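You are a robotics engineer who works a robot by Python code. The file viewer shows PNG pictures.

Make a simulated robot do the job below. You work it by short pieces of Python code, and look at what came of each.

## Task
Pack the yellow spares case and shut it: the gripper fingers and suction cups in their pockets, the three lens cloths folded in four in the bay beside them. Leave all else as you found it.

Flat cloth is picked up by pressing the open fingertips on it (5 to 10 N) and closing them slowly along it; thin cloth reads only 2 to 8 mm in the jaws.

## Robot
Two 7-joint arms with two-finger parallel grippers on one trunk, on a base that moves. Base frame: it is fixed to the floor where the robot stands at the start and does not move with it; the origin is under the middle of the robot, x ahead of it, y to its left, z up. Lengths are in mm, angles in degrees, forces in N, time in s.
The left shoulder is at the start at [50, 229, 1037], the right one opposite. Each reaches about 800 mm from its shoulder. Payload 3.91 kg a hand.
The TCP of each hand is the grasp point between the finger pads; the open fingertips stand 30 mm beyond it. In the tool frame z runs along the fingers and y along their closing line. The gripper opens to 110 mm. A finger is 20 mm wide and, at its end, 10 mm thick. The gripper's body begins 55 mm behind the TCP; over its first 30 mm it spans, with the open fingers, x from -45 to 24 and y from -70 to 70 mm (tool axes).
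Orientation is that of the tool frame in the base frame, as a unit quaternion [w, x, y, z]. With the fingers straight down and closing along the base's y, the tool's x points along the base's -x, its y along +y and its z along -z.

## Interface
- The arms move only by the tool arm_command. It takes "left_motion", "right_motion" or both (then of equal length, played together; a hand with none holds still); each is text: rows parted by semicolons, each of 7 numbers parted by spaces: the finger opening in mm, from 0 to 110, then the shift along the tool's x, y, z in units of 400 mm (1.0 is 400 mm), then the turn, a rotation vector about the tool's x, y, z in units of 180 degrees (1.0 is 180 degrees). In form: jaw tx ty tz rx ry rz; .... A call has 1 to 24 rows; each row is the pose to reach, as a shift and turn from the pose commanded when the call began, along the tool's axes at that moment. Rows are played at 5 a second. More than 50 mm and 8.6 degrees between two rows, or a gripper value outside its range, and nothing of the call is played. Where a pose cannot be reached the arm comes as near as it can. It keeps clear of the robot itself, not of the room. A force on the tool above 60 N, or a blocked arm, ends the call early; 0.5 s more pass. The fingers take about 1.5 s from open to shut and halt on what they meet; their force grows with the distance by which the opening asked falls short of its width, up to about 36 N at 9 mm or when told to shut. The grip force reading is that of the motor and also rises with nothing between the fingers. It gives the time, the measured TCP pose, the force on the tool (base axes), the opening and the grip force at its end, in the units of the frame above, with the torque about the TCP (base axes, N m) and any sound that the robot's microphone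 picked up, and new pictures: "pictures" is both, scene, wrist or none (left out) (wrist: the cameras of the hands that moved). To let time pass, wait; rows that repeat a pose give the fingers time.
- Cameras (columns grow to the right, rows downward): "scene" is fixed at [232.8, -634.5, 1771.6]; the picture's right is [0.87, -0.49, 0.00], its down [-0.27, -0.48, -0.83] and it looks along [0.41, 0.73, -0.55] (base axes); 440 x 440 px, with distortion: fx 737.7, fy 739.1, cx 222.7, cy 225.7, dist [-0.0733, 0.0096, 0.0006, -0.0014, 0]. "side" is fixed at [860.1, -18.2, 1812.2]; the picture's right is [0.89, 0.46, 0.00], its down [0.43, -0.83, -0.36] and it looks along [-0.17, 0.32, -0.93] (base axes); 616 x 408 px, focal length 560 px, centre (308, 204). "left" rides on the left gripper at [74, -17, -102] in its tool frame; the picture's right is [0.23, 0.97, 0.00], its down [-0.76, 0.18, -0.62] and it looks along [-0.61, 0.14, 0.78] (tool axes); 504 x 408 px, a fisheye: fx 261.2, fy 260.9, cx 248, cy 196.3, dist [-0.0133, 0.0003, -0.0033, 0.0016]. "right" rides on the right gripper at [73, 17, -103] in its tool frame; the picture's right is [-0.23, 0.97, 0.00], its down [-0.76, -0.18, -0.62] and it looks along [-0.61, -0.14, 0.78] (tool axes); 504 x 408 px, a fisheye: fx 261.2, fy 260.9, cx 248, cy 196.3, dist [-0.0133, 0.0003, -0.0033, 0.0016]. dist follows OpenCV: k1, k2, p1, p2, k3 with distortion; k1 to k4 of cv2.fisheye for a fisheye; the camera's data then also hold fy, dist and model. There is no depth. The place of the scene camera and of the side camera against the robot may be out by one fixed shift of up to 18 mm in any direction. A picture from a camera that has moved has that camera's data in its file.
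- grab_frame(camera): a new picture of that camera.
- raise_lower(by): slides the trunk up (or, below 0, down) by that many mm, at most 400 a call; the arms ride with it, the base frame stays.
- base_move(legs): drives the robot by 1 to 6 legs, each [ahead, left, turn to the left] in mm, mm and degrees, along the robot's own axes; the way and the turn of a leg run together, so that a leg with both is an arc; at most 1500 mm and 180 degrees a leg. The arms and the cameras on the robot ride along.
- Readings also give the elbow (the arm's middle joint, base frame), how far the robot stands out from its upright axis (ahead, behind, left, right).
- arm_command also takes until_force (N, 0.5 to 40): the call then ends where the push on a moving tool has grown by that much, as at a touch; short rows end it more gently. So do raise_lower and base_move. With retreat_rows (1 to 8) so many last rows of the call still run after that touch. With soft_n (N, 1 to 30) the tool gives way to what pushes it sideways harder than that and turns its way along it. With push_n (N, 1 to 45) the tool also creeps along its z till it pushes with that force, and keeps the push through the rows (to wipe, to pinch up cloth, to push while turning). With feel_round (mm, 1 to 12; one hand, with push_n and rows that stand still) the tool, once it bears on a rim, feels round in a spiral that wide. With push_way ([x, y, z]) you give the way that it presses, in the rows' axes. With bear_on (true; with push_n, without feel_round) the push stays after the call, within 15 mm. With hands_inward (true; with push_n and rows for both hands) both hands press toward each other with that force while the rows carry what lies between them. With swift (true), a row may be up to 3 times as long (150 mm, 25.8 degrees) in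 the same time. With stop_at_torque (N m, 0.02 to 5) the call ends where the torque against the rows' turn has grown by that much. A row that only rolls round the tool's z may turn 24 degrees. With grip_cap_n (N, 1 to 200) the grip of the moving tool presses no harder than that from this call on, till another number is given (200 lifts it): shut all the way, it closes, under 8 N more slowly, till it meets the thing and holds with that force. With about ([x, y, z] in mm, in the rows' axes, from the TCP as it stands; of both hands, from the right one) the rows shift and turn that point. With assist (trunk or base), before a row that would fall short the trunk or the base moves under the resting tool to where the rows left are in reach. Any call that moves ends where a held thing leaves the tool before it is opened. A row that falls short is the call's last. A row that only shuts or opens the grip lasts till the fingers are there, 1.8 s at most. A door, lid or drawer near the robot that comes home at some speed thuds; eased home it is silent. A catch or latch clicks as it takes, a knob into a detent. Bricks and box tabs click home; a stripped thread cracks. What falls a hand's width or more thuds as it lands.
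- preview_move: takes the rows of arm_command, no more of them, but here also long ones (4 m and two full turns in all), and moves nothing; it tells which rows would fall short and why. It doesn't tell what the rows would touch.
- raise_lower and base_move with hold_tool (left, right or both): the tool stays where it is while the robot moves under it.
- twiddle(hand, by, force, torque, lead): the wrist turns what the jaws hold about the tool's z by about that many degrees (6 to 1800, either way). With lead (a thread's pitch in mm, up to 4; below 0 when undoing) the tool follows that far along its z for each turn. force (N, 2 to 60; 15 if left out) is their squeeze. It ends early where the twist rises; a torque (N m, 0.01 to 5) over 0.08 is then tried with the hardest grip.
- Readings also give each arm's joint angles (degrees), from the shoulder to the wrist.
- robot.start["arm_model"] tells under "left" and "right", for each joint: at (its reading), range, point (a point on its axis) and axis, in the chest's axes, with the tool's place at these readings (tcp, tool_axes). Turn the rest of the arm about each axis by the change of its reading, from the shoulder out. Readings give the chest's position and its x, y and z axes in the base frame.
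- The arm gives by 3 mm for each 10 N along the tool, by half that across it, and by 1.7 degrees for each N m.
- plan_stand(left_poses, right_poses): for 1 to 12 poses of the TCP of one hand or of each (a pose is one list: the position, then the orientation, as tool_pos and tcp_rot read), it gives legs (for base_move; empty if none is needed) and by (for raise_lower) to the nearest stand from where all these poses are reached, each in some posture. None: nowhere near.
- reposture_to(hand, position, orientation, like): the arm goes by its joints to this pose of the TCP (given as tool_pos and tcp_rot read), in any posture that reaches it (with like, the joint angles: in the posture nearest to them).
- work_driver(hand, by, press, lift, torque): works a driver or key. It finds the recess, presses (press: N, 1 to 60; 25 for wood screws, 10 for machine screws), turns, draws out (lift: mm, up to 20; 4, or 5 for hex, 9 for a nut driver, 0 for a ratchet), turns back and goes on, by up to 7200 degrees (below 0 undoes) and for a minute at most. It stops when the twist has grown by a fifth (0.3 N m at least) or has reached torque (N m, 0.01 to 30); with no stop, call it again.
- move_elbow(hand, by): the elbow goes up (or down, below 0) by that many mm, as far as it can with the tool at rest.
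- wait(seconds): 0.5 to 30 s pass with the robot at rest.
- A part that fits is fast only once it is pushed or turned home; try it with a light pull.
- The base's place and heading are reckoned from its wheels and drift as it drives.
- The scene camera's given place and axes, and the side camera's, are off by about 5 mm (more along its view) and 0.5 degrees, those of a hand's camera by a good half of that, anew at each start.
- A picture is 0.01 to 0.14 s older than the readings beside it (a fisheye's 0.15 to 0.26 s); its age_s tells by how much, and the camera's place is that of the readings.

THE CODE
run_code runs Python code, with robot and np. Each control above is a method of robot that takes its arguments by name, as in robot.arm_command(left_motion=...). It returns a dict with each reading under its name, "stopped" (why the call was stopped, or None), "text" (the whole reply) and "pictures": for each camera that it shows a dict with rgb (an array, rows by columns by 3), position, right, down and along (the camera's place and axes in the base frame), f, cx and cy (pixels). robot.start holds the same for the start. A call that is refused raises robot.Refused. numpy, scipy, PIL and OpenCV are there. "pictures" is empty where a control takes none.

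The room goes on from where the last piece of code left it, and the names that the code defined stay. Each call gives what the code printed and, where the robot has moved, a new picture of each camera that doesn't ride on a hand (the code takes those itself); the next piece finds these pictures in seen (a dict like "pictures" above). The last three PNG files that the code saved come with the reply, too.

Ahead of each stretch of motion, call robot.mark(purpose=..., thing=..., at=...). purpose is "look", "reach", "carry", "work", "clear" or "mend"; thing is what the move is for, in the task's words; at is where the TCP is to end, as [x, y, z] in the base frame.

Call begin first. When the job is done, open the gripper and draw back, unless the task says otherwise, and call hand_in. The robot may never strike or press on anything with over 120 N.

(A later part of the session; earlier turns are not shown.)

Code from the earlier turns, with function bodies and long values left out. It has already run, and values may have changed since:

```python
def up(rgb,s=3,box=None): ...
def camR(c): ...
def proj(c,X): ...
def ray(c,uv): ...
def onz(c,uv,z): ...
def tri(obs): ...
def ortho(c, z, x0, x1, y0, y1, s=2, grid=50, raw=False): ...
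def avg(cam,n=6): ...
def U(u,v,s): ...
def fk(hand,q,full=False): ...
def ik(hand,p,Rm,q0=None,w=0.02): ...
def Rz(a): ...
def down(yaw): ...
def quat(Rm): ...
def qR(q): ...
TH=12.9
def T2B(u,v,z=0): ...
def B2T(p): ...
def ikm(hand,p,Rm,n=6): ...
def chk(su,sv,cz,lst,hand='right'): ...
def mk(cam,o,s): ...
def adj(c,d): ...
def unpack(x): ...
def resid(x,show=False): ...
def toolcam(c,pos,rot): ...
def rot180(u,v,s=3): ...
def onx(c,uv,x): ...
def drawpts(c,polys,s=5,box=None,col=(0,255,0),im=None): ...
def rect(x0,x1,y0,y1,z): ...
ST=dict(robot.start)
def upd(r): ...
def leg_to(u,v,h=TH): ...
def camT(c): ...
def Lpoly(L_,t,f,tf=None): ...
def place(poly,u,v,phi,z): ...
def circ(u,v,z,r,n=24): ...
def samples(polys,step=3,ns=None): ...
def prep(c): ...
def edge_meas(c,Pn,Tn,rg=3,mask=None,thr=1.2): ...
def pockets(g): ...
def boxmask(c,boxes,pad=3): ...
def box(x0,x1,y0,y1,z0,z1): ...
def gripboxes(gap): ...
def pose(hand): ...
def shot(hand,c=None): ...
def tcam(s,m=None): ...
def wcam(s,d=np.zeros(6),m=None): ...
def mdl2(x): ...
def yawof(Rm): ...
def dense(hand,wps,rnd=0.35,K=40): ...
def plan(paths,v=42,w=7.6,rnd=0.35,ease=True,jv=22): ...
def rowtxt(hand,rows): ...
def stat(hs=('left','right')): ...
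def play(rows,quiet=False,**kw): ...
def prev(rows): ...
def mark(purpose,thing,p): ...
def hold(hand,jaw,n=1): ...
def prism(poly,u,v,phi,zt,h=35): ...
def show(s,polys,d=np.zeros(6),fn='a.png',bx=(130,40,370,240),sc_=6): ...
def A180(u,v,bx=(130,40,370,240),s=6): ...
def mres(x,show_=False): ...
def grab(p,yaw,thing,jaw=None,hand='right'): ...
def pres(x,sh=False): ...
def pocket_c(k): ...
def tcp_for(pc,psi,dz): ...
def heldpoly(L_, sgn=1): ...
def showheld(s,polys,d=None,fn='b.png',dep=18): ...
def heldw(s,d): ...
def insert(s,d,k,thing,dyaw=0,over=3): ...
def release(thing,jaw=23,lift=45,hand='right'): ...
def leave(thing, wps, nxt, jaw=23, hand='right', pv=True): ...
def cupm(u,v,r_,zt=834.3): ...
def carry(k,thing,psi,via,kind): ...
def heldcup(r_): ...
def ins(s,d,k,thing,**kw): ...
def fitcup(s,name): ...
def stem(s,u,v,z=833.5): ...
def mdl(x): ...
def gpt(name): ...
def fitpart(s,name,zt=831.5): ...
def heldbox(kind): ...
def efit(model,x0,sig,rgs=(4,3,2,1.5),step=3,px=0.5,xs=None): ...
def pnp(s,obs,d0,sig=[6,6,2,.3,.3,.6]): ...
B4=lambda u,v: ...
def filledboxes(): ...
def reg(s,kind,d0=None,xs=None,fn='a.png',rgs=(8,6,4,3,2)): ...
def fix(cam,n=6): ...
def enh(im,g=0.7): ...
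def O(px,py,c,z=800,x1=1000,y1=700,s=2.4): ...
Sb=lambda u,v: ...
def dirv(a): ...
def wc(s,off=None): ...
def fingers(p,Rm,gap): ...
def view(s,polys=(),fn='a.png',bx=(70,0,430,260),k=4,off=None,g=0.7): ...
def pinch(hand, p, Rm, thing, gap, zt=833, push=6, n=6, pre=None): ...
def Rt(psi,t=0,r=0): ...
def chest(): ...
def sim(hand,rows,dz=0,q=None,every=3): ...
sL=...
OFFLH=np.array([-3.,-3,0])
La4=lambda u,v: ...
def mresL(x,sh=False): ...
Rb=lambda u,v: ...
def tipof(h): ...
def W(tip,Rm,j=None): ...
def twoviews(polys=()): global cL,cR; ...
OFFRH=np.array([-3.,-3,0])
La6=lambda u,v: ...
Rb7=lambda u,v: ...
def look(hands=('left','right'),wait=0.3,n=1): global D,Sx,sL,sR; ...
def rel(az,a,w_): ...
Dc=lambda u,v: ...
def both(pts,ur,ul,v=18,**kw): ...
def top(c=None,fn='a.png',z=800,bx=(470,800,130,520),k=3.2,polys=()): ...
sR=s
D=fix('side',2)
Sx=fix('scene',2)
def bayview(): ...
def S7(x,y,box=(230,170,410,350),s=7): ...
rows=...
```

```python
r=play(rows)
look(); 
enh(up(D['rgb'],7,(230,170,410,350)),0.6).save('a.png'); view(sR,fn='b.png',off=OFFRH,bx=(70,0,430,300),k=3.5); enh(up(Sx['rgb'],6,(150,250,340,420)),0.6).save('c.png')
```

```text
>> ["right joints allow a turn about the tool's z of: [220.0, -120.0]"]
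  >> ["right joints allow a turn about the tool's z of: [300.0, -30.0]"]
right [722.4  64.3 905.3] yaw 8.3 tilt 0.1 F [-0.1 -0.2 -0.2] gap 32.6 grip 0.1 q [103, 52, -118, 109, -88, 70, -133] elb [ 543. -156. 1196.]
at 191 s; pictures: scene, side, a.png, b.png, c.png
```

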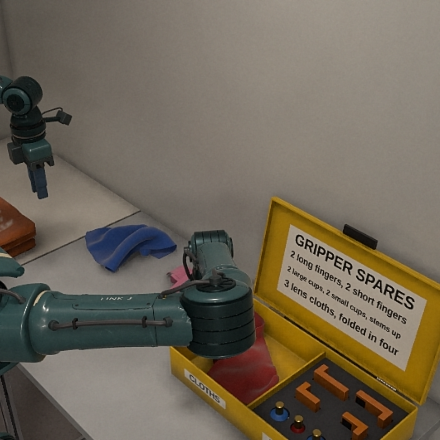

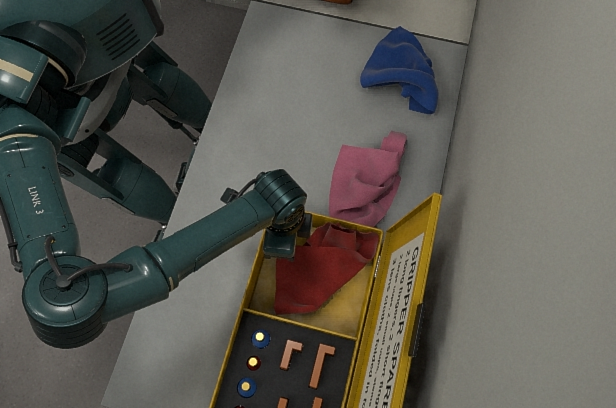

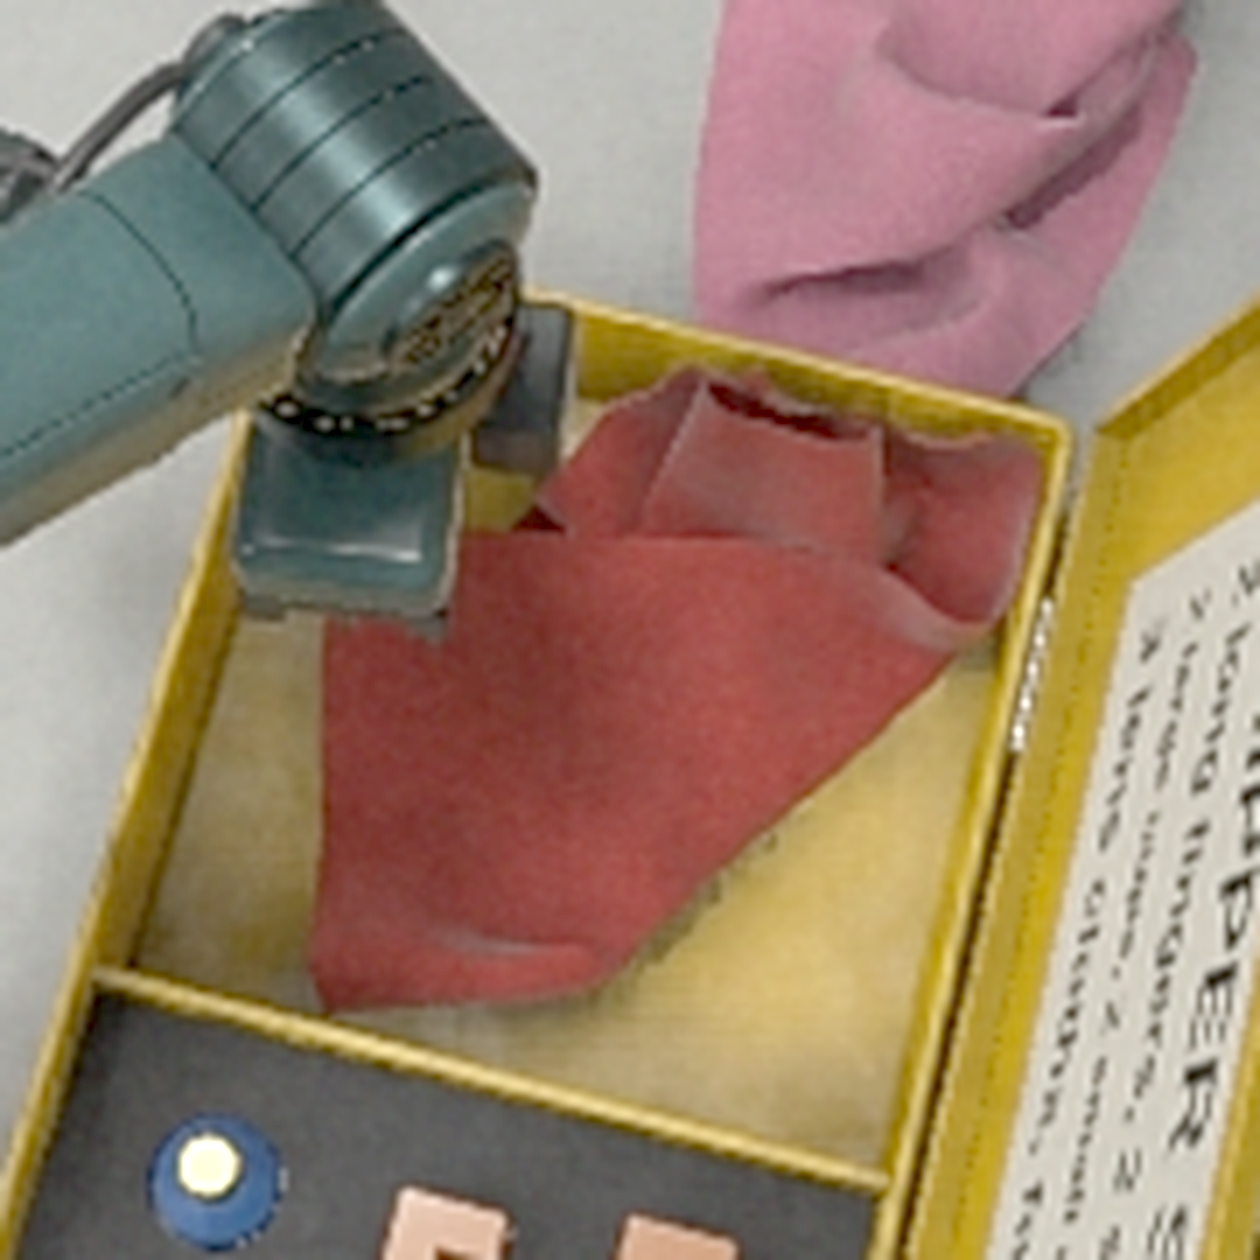

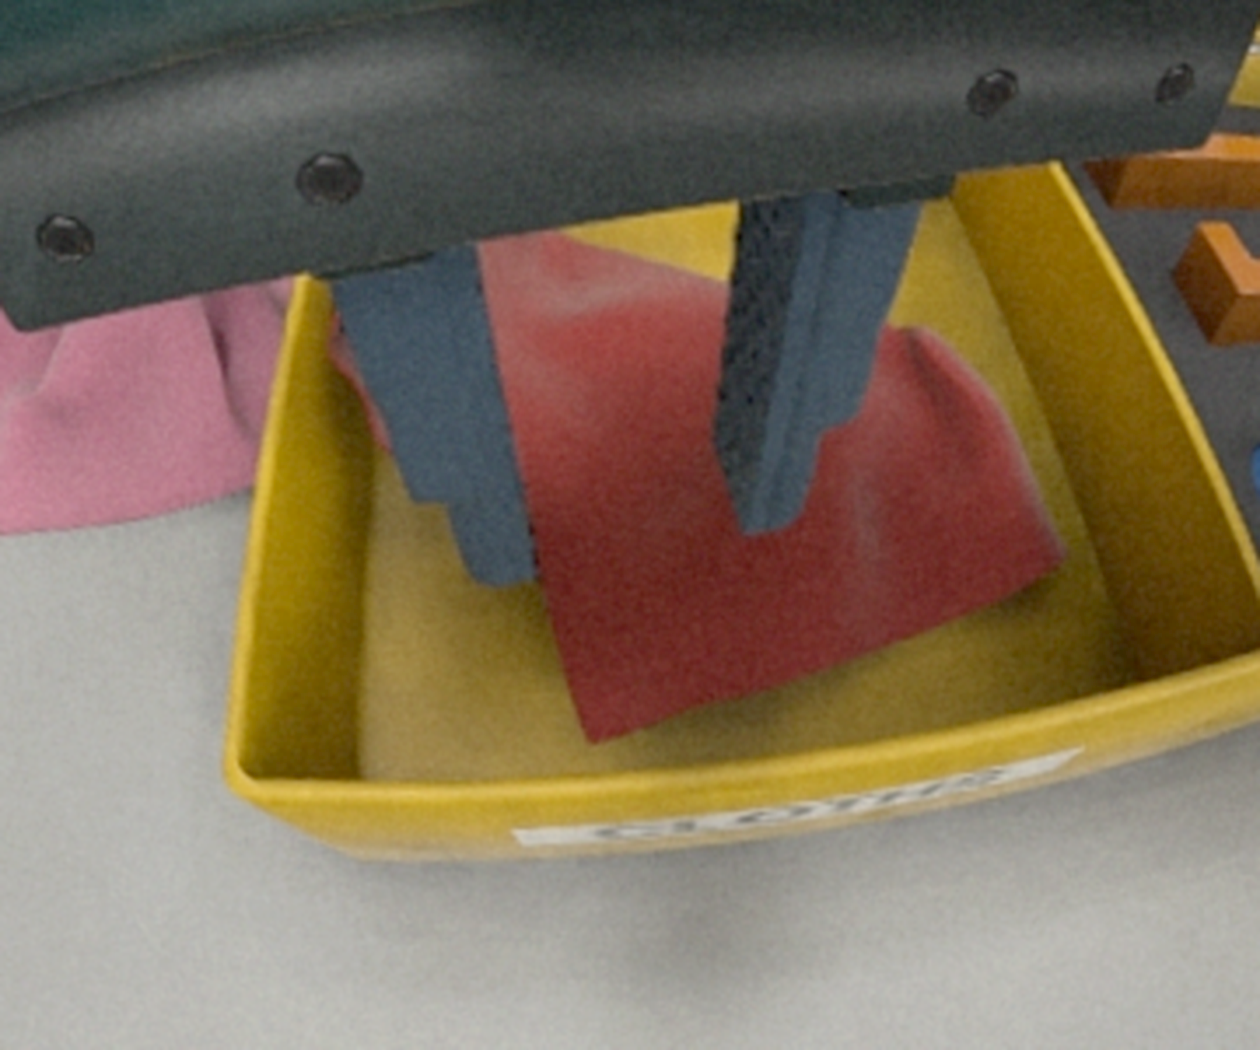

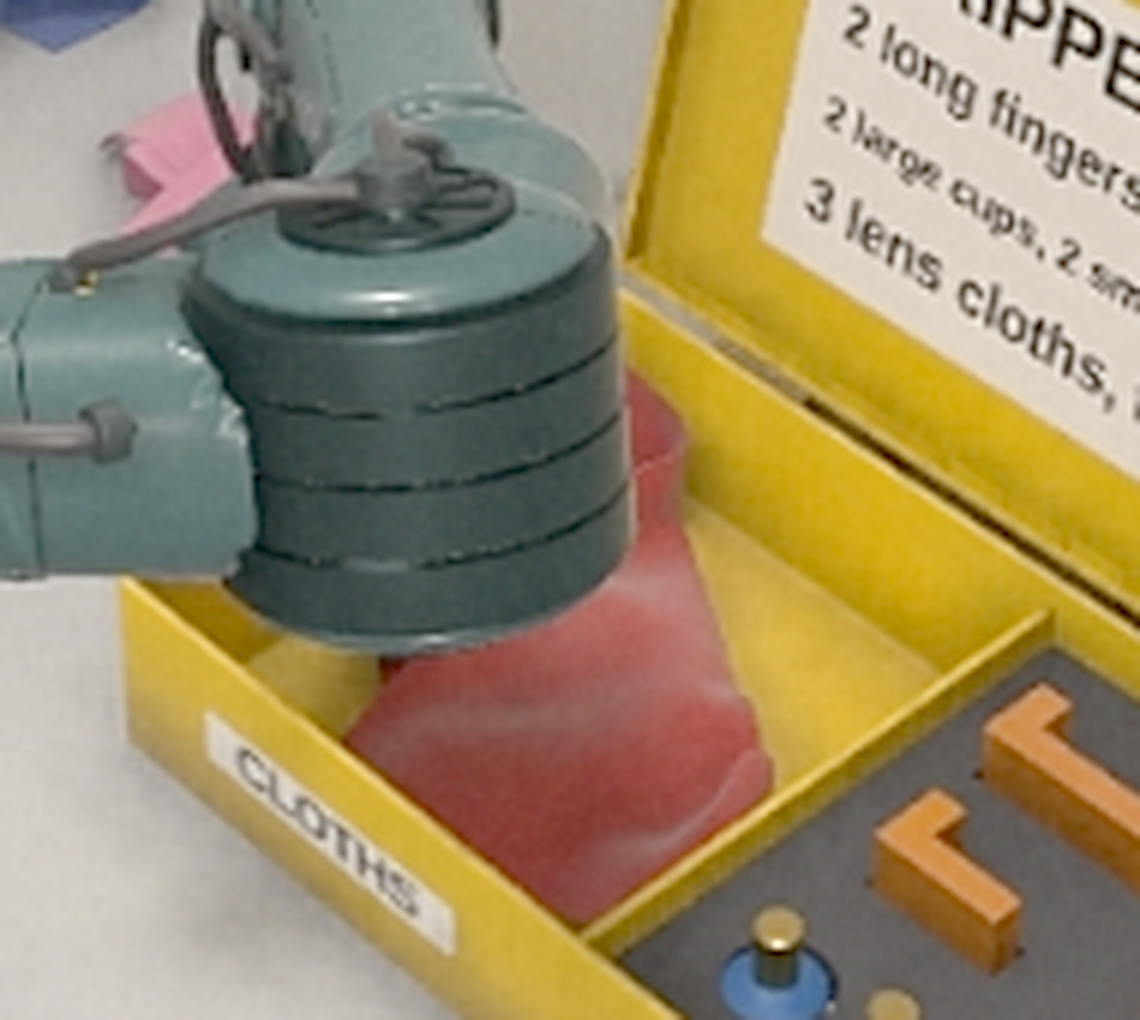

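```python
cR=wc(sR,OFFRH); bxv=(70,0,430,300)
def VR(x,y,bx=bxv,k=3.5): return A180(x,y,bx,k)
X,e=tri([(cR,VR(592,743)),(D,S7(338,533))]); print(X.round(1),e)
for p in [(592,743),(540,580),(480,245),(1060,565),(830,660)]:
    print(p,[onz(cR,VR(*p),z).round(0).tolist() for z in (810,820,830)])
```

```text
[700.2  71.8 800.7] [[-0.2, -0.1], [0.1, -0.1]]
(592, 743) [[698.0, 72.0, 810.0], [695.0, 71.0, 820.0], [693.0, 71.0, 830.0]]
(540, 580) [[738.0, 81.0, 810.0], [733.0, 81.0, 820.0], [729.0, 80.0, 830.0]]
(480, 245) [[852.0, 98.0, 810.0], [841.0, 96.0, 820.0], [831.0, 95.0, 830.0]]
(1060, 565) [[727.0, -47.0, 810.0], [723.0, -41.0, 820.0], [719.0, -35.0, 830.0]]
(830, 660) [[712.0, 17.0, 810.0], [708.0, 20.0, 820.0], [705.0, 22.0, 830.0]]
at 191 s; pictures: none, as the robot has not moved
```

```python
s=pinch('right',[718.5,75.5],11,'red lens cloth',34,zt=844,push=6)
view(s,fn='b.png',off=OFFRH,bx=(130,20,370,220),k=5)
```

```text
>> ["right joints allow a turn about the tool's z of: [300.0, -40.0]"]
  >> ["right joints allow a turn about the tool's z of: [300.0, -40.0]"]
right [718.4  75.1 834.5] yaw 10.8 tilt 0.4 F [-1.4 -1.2  7.2] gap 1.7 grip 34.7 q [96, 47, -123, 106, -94, 62, -132] elb [ 565. -138. 1168.]
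at 195 s; pictures: scene, side, b.png
```

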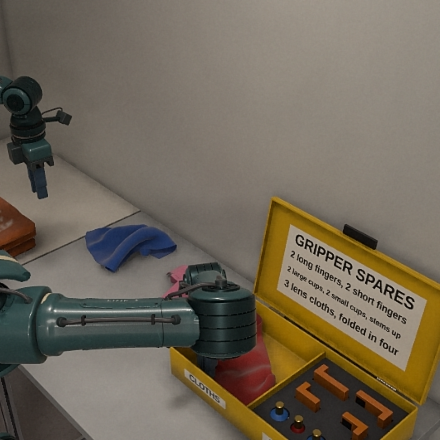

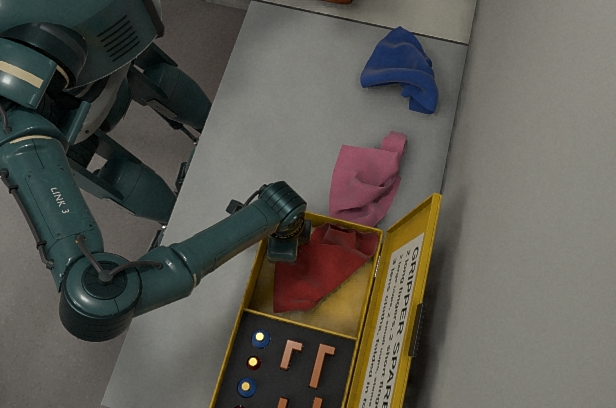

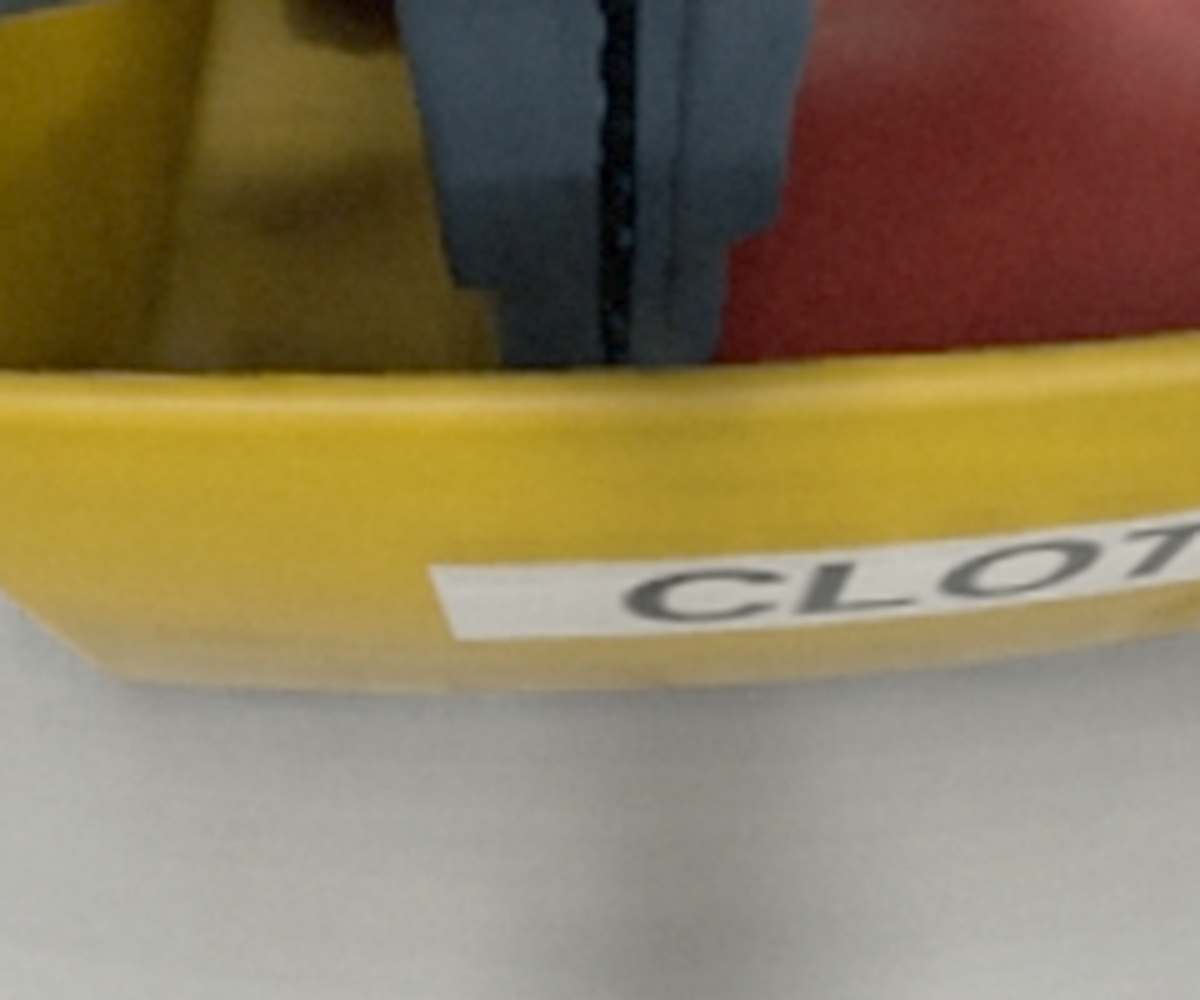

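```python
mark('carry','red lens cloth',[735,70,990])
r=play(plan({'right':[W([722,72,860],11),W([735,70,960],11)]},v=35))
look(); view(sR,fn='b.png',off=OFFRH,bx=(130,20,370,220),k=5); enh(up(D['rgb'],7,(230,170,410,350)),0.6).save('a.png'); enh(up(Sx['rgb'],6,(150,250,340,420)),0.6).save('c.png')
```

```text
>> ["right joints allow a turn about the tool's z of: [320.0, -30.0]"]
right [735.5  69.5 987.3] yaw 11.1 tilt 0.3 F [-0.2  0.  -0.2] gap 1.7 grip 35.0 q [112, 51, -115, 107, -78, 79, -139] elb [ 538. -152. 1230.]
at 197 s; pictures: scene, side, b.png, a.png, c.png
```

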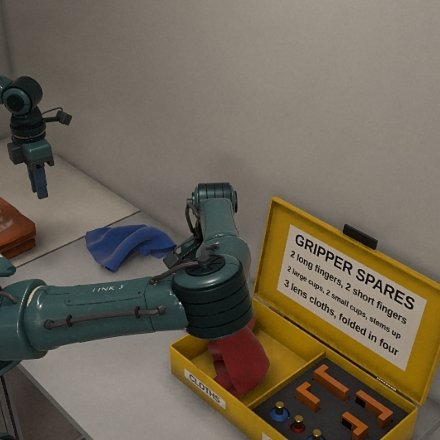

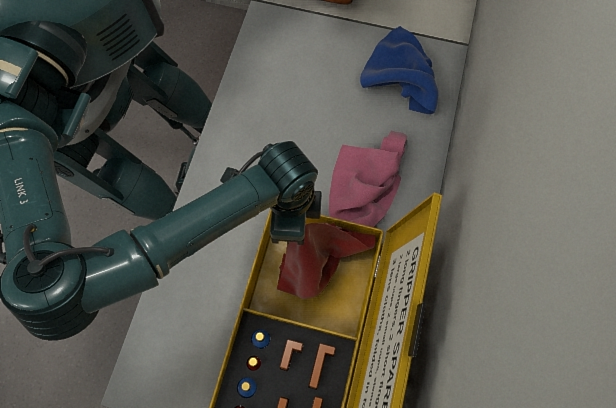

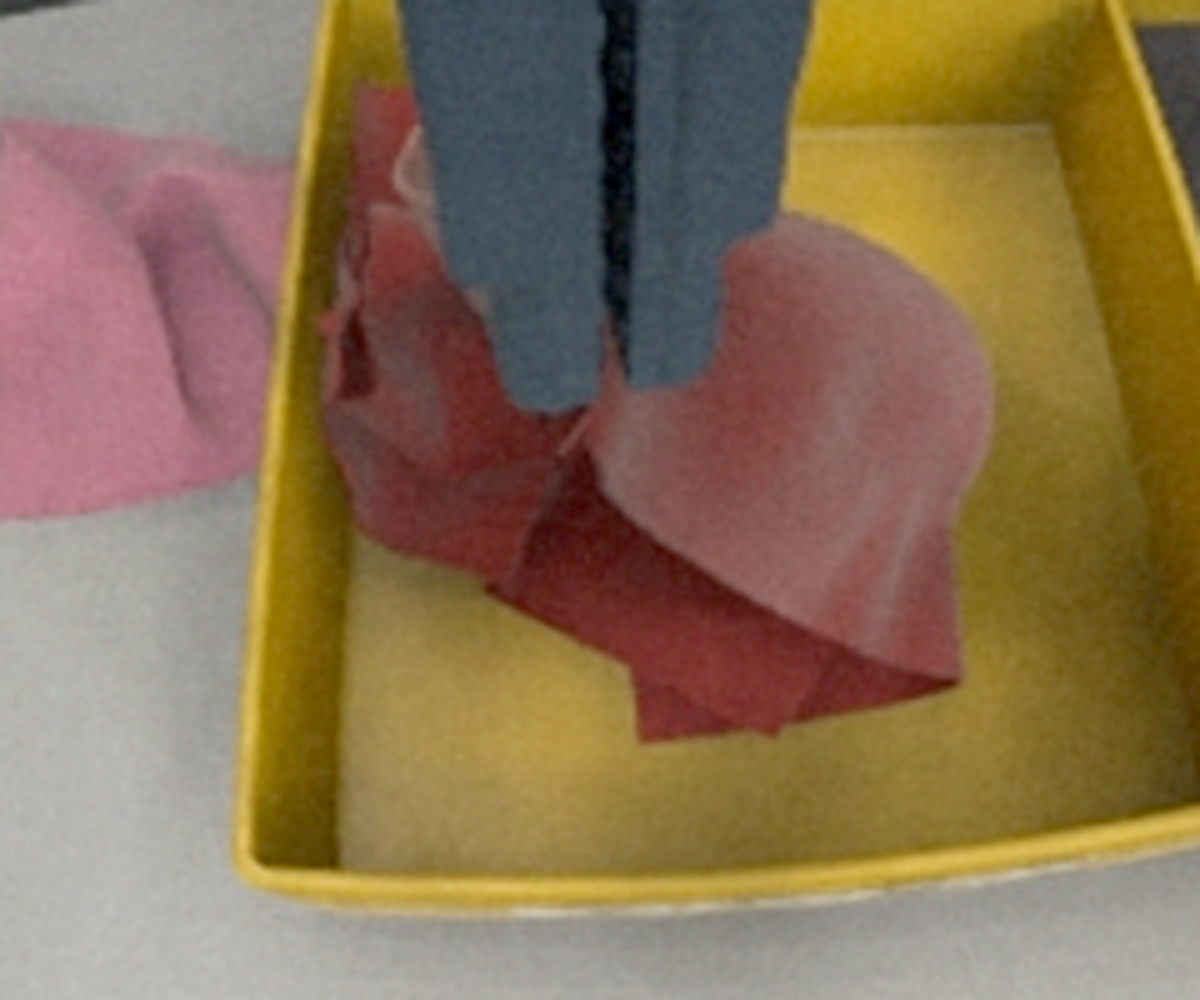

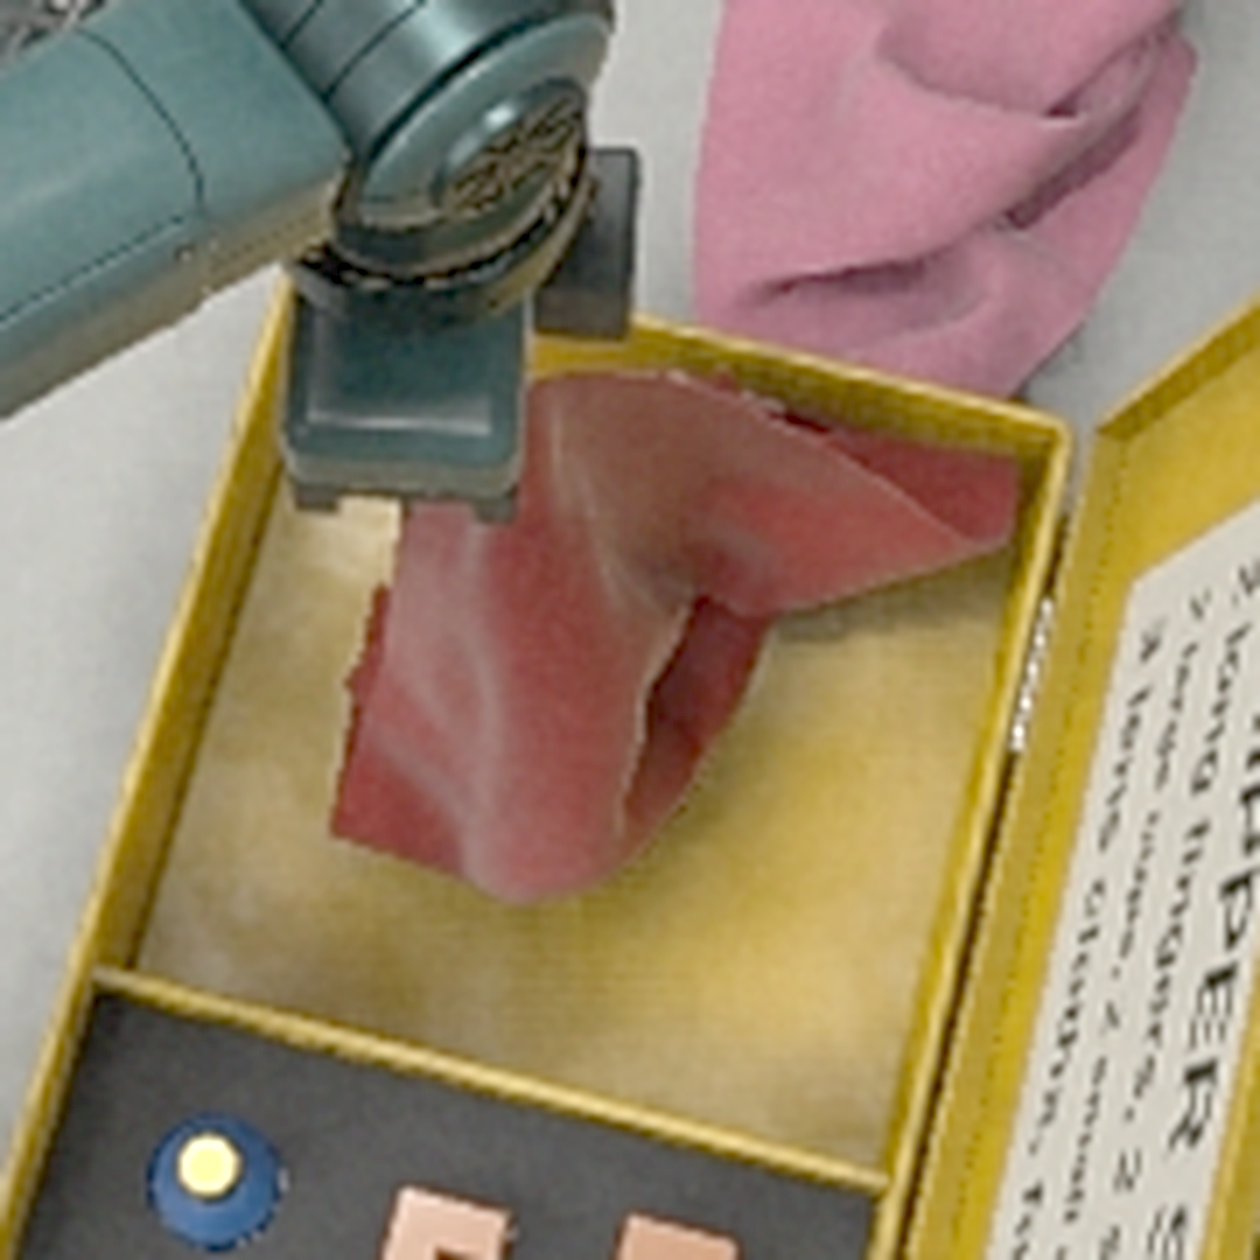

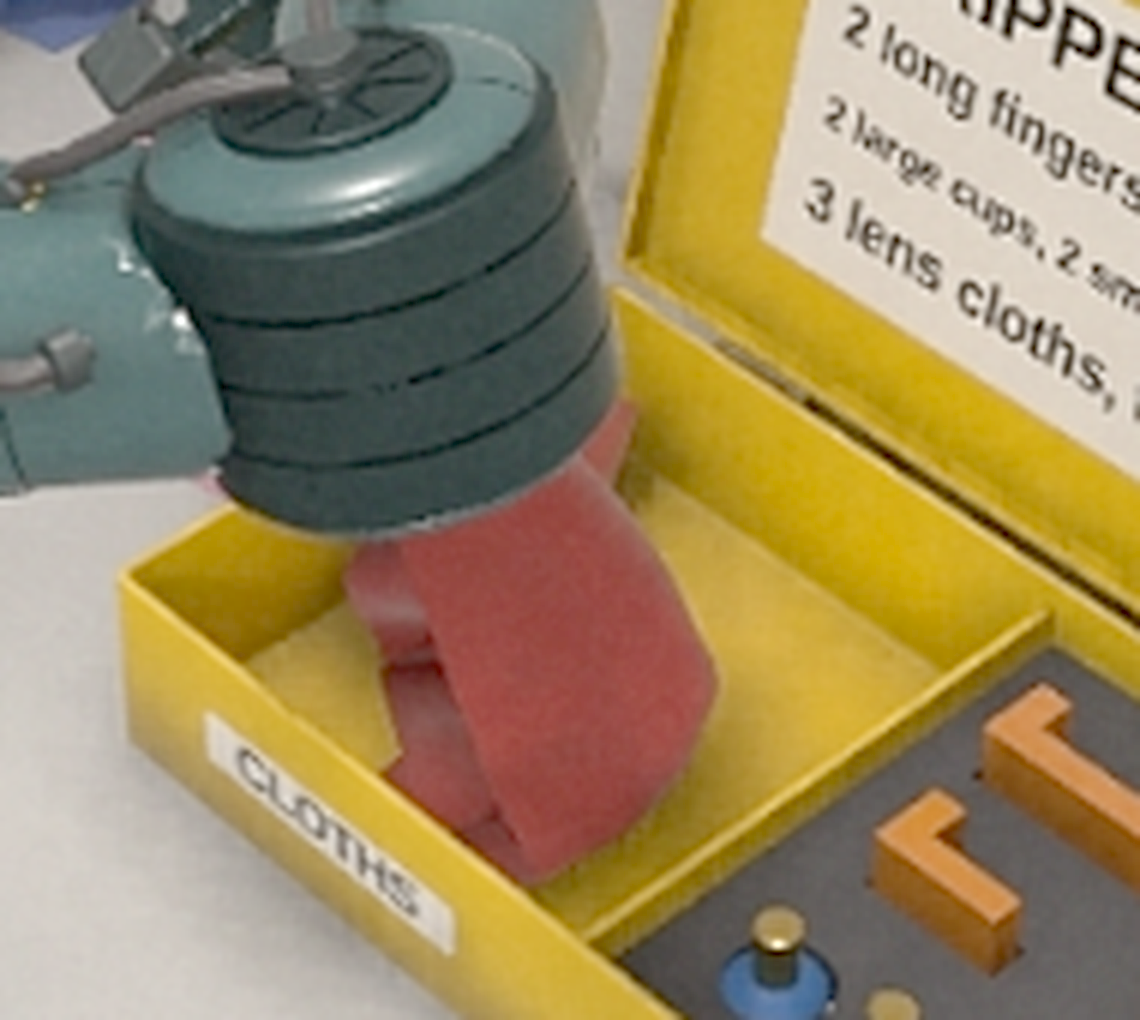

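```python
mark('carry','red lens cloth',[715,290,1235])
rows=plan({'right':[W([745,70,1190],11),W([735,160,1212],5),W([715,290,1205],0)]},v=40)
pr=prev(rows)
if 'every row' in pr['text']:
    r=play(rows); look(wait=0.8)
    view(sR,fn='b.png',off=OFFRH,bx=(130,20,370,220),k=5); enh(up(D['rgb'],5,(180,0,440,230)),0.6).save('a.png'); enh(up(Sx['rgb'],4,(20,40,300,330)),0.6).save('c.png')
```

```text
preview 13 rows: every row is in reach
  >> ["right joints allow a turn about the tool's z of: [310.0, -60.0]"]
right [ 715.8  290.5 1234.8] yaw -0.0 tilt 0.3 F [-0.1  0.  -0.6] gap 1.7 grip 34.2 q [132, 12, -99, 76, -50, 100, -116] elb [ 574.   34. 1360.]
at 200 s; pictures: scene, side, b.png, a.png, c.png
```

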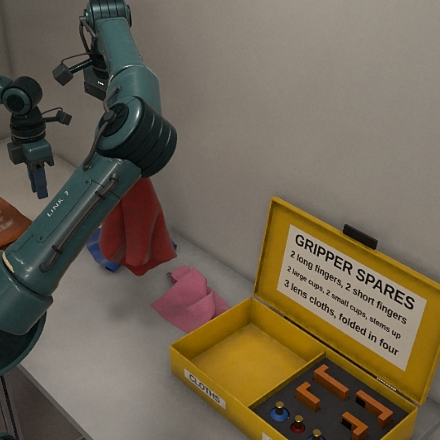

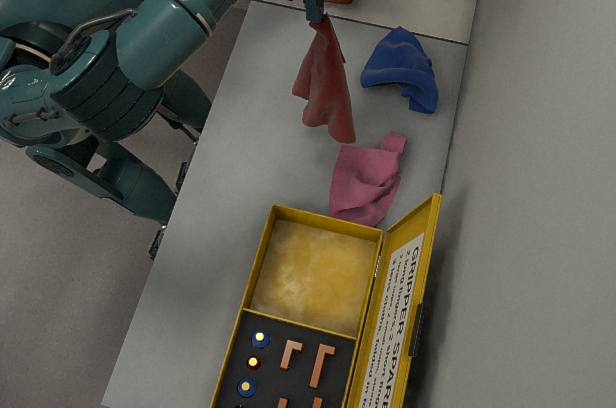

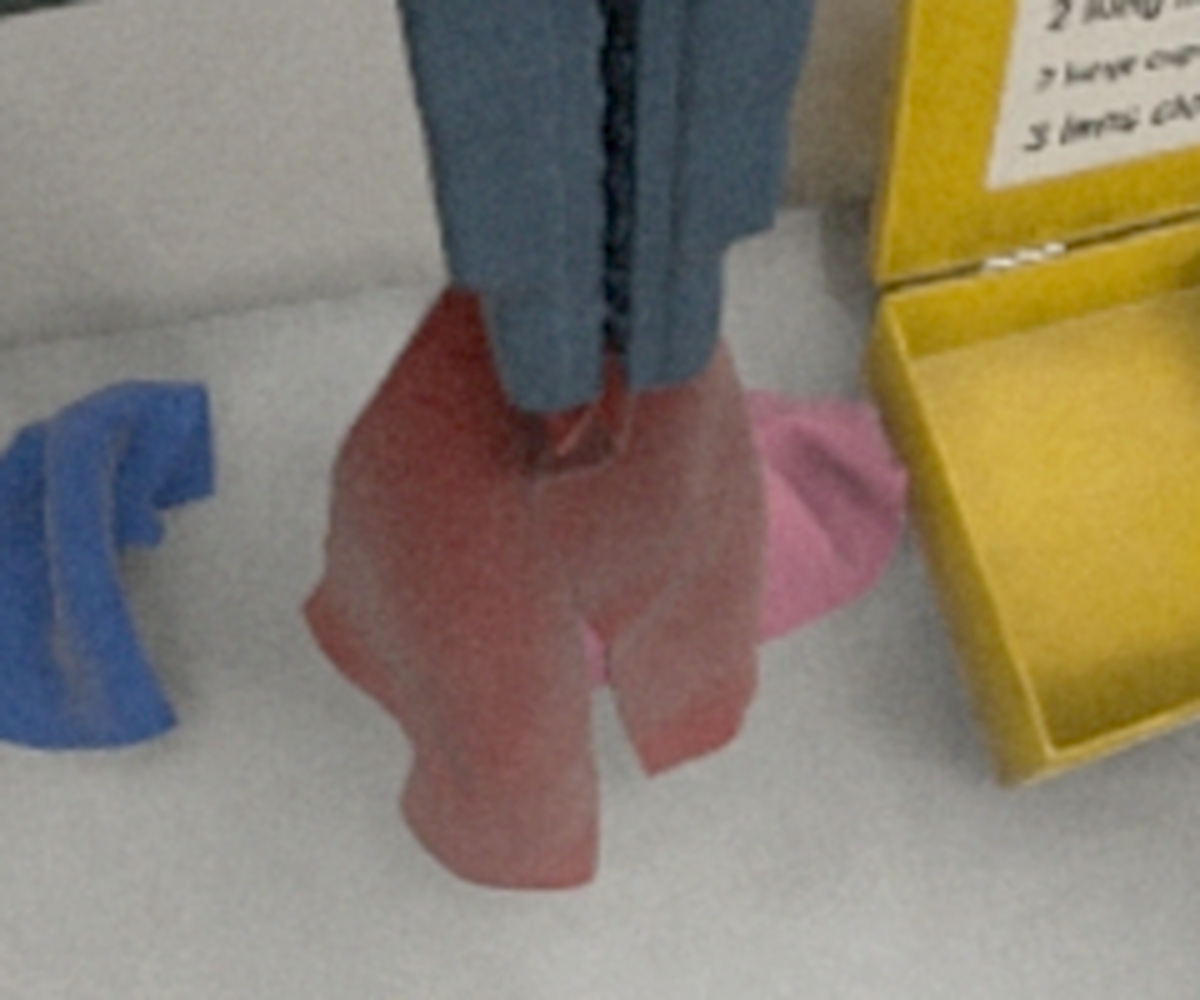

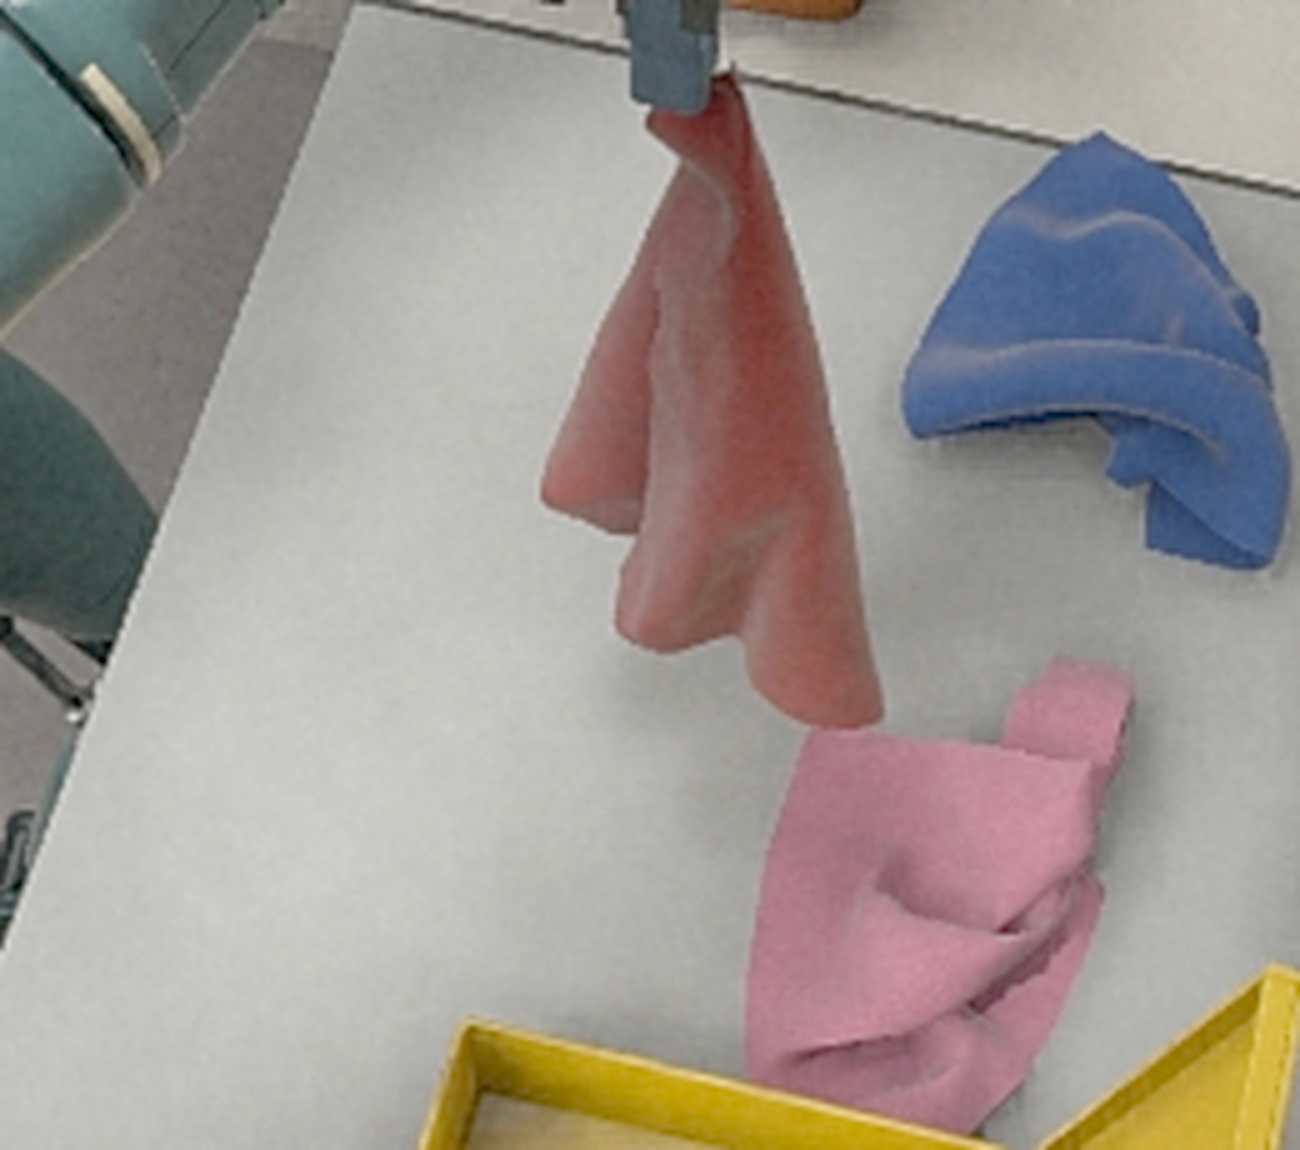

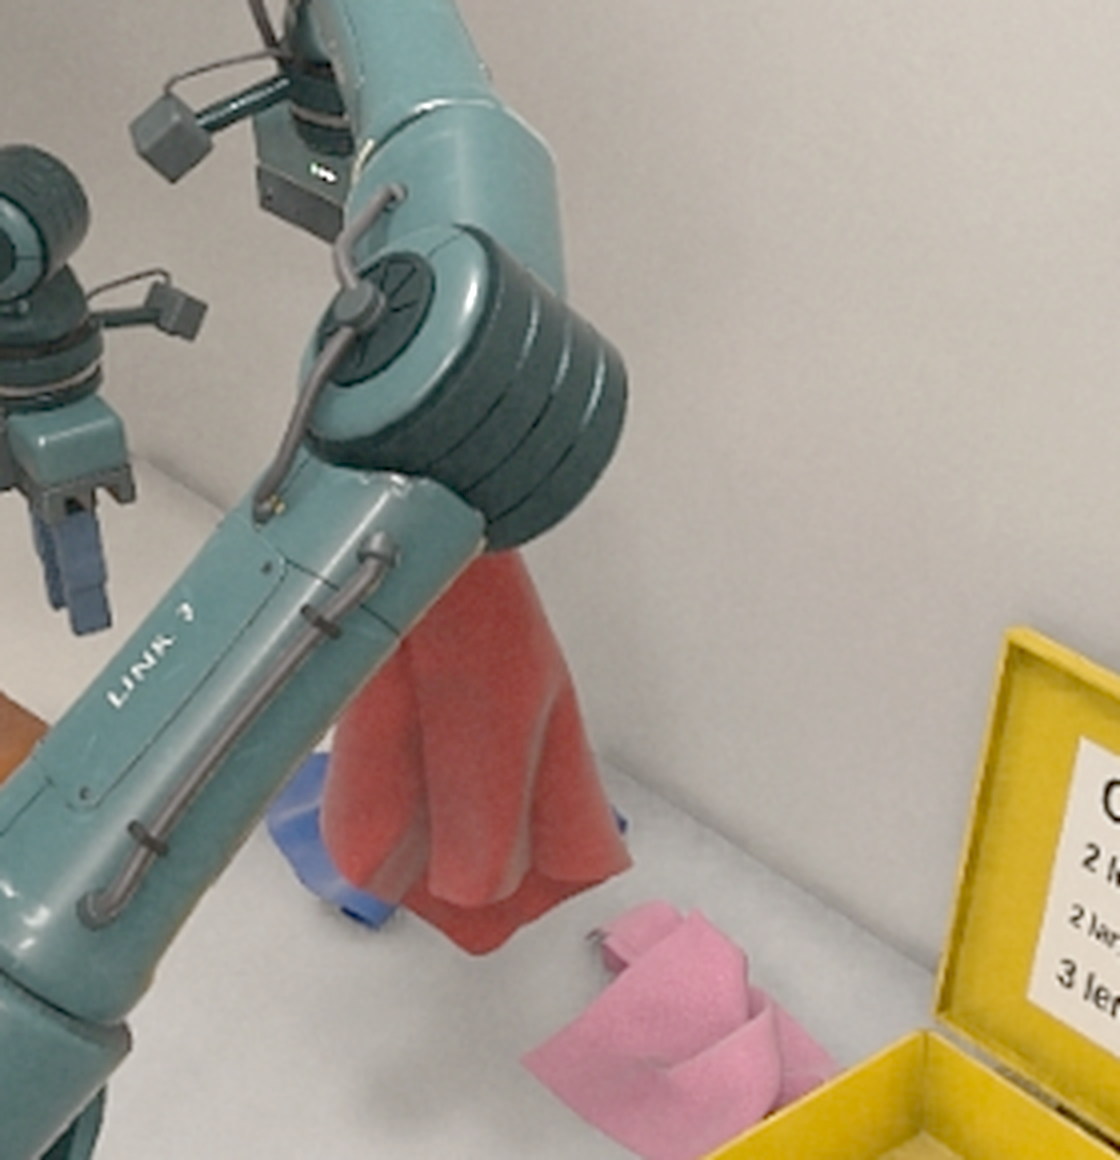

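```python
cL=wc(sL,OFFLH); cR=wc(sR,OFFRH)
enh(up(sL['tc']['rgb'],2.5),0.6).save('a.png')
print(proj(cL,np.array([[713,287,1205],[713,320,1000]])))
d=ray(cR,A180(305,610,(130,20,370,220),5)); p=np.array(cR['position'])
for z in (1050,1020,1000,980): 
    X=onz(cR,A180(305,610,(130,20,370,220),5),z); print(X.round(), np.linalg.norm(X-[713,287,1205]).round(), proj(cL,X)*2.5)
```

```text
[[653.38568092 328.81381997]
 [516.71039123 151.04962937]]
[ 739.  350. 1050.] 169.0 [1386.49157168  379.99431467]
[ 749.  355. 1020.] 200.0 [1327.29521882  293.81770467]
[ 756.  358. 1000.] 221.0 [1286.56189003  243.46801559]
[763. 362. 980.] 242.0 [1246.04521308  198.83900537]
at 200 s; pictures: a.png
```

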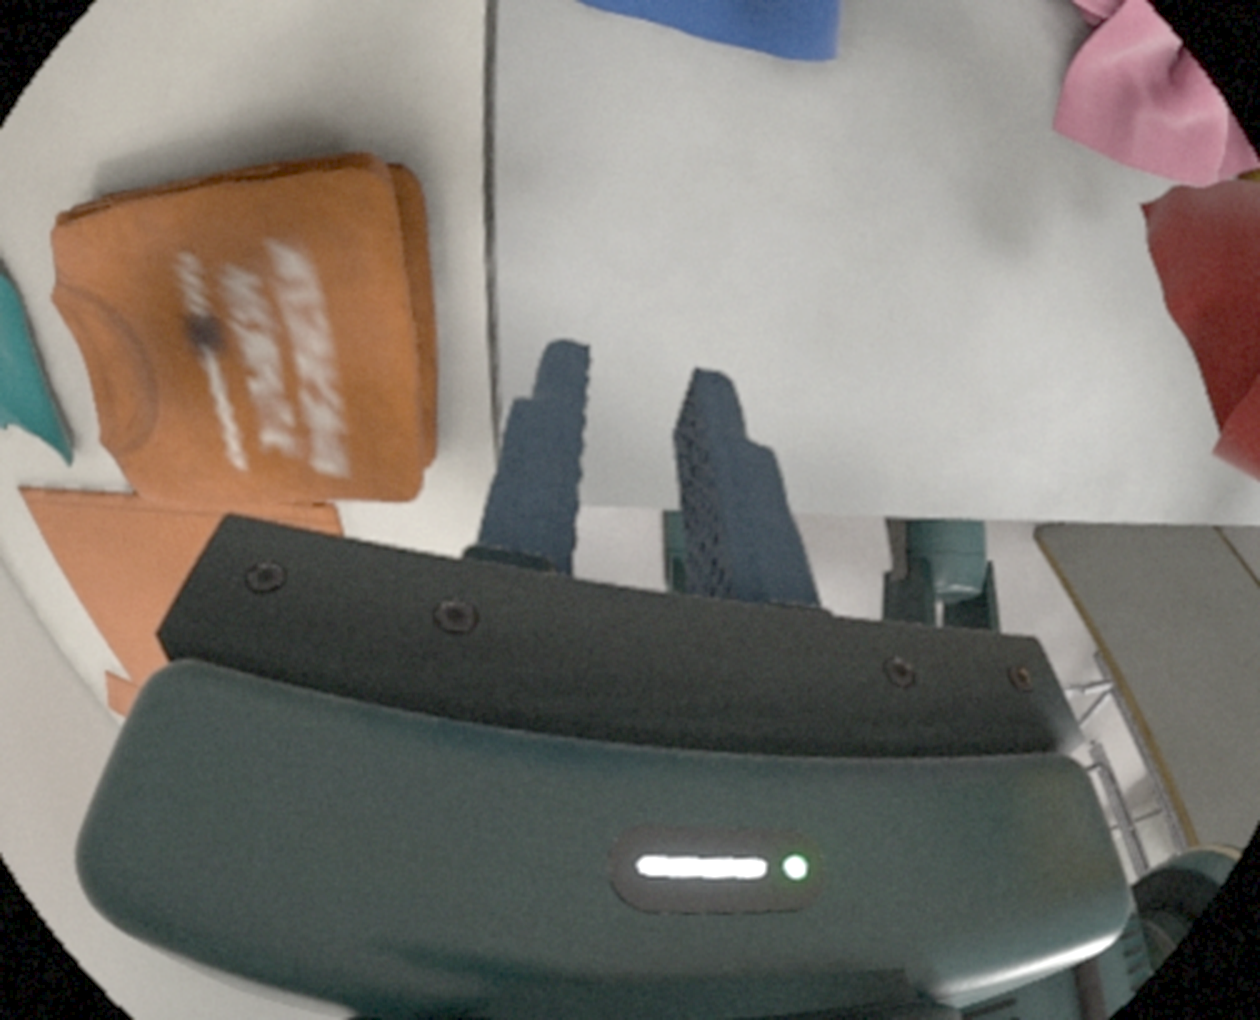

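```python
Rc=Rz(-TH)@np.array(ST['chest axes']).T; c=chest()
def ikq(hand,p,Rm,q): 
    Rc=Rz(-TH)@np.array(ST['chest axes']).T; c=chest()
    return ik(hand,Rc.T@(np.array(p,float)-c),Rc.T@Rm,np.array(q,float),w=0.05)
def jpath(hand,q1,n=8):
    Rc=Rz(-TH)@np.array(ST['chest axes']).T; c=chest(); q0=np.array(ST[hand+'_joint angles'],float)
    for s in np.linspace(0,1,n+1):
        o=fk(hand,q0+(q1-q0)*s,True); print(round(s,2),(Rc@o[0]+c).round(),'z',(Rc@o[1])[:,2].round(2),'wrist',(Rc@o[2][5]+c).round())
q1,e=ikq('left',[665,560,1040],Rt(95,72),[116,87,-127,110,-17,65,-95]); print(q1.round(),e); jpath('left',q1)
X,e=tri([(cL,U(1215,452,2.5)),(cR,A180(305,610,(130,20,370,220),5))]); print(X,e)
X,e=tri([(cL,U(1143,205,2.5)),(cR,A180(305,610,(130,20,370,220),5))]); print(X,e)
X,e=tri([(cL,U(1215,452,2.5)),(cR,A180(410,800,(130,20,370,220),5))]); print(X,e)
```

```text
[ 115.   87. -128.  112.  -17.   58.  -93.] 0.00928297162988274
0.0 [ 681.  559. 1030.] z [-0.  0. -1.] wrist [ 681.  559. 1220.]
0.12 [ 751.  560. 1031.] z [ 0.35 -0.11 -0.93] wrist [ 684.  582. 1208.]
0.25 [ 806.  563. 1053.] z [ 0.63 -0.22 -0.74] wrist [ 686.  605. 1194.]
0.38 [ 837.  564. 1086.] z [ 0.8  -0.34 -0.5 ] wrist [ 685.  629. 1180.]
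0.5 [ 840.  558. 1115.] z [ 0.83 -0.49 -0.27] wrist [ 682.  652. 1165.]
0.62 [ 819.  549. 1128.] z [ 0.74 -0.66 -0.11] wrist [ 678.  675. 1149.]
0.75 [ 778.  541. 1120.] z [ 0.57 -0.82 -0.07] wrist [ 670.  697. 1133.]
0.88 [ 725.  542. 1088.] z [ 0.34 -0.93 -0.15] wrist [ 661.  719. 1116.]
1.0 [ 665.  560. 1040.] z [ 0.08 -0.95 -0.31] wrist [ 649.  740. 1099.]
[ 716.63126758  367.24102336 1026.6941379 ] [[29.4, -23.6], [7.3, -24.8]]
[757.8902419  371.42945559 948.06441663] [[10.0, -11.7], [1.4, -10.1]]
[ 688.23962081  344.23675379 1000.67229448] [[8.9, -9.0], [2.1, -9.2]]
at 200 s; pictures: none, as the robot has not moved
```

```python
def repost(hand,p,Rm,like):
    r=upd(robot.reposture_to(hand=hand,position=[float(a) for a in T2B(*p)],orientation=[float(a) for a in quat(Rz(TH)@Rm)],like=[float(a) for a in like])); print(r['stopped']); stat([hand]); return r
mark('reach','red lens cloth',[675,530,1045])
q1,e=ikq('left',[675,530,1045],Rt(98,72),[116,87,-127,110,-17,65,-95])
r=repost('left',[675,530,1045],Rt(98,72),q1)
look(); twoviews()
view(sL,fn='a.png',off=OFFLH,bx=(100,0,400,260),k=4)
```

```text
None
left [ 674.5  530.8 1044.5] yaw 98.6 tilt 71.9 F [-0.8  1.2  1.7] gap 22.8 grip 0.0 q [114, 84, -126, 116, -17, 50, -90] elb [ 387.  843. 1166.]
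at 204 s; pictures: scene, side, b.png, a.png
```

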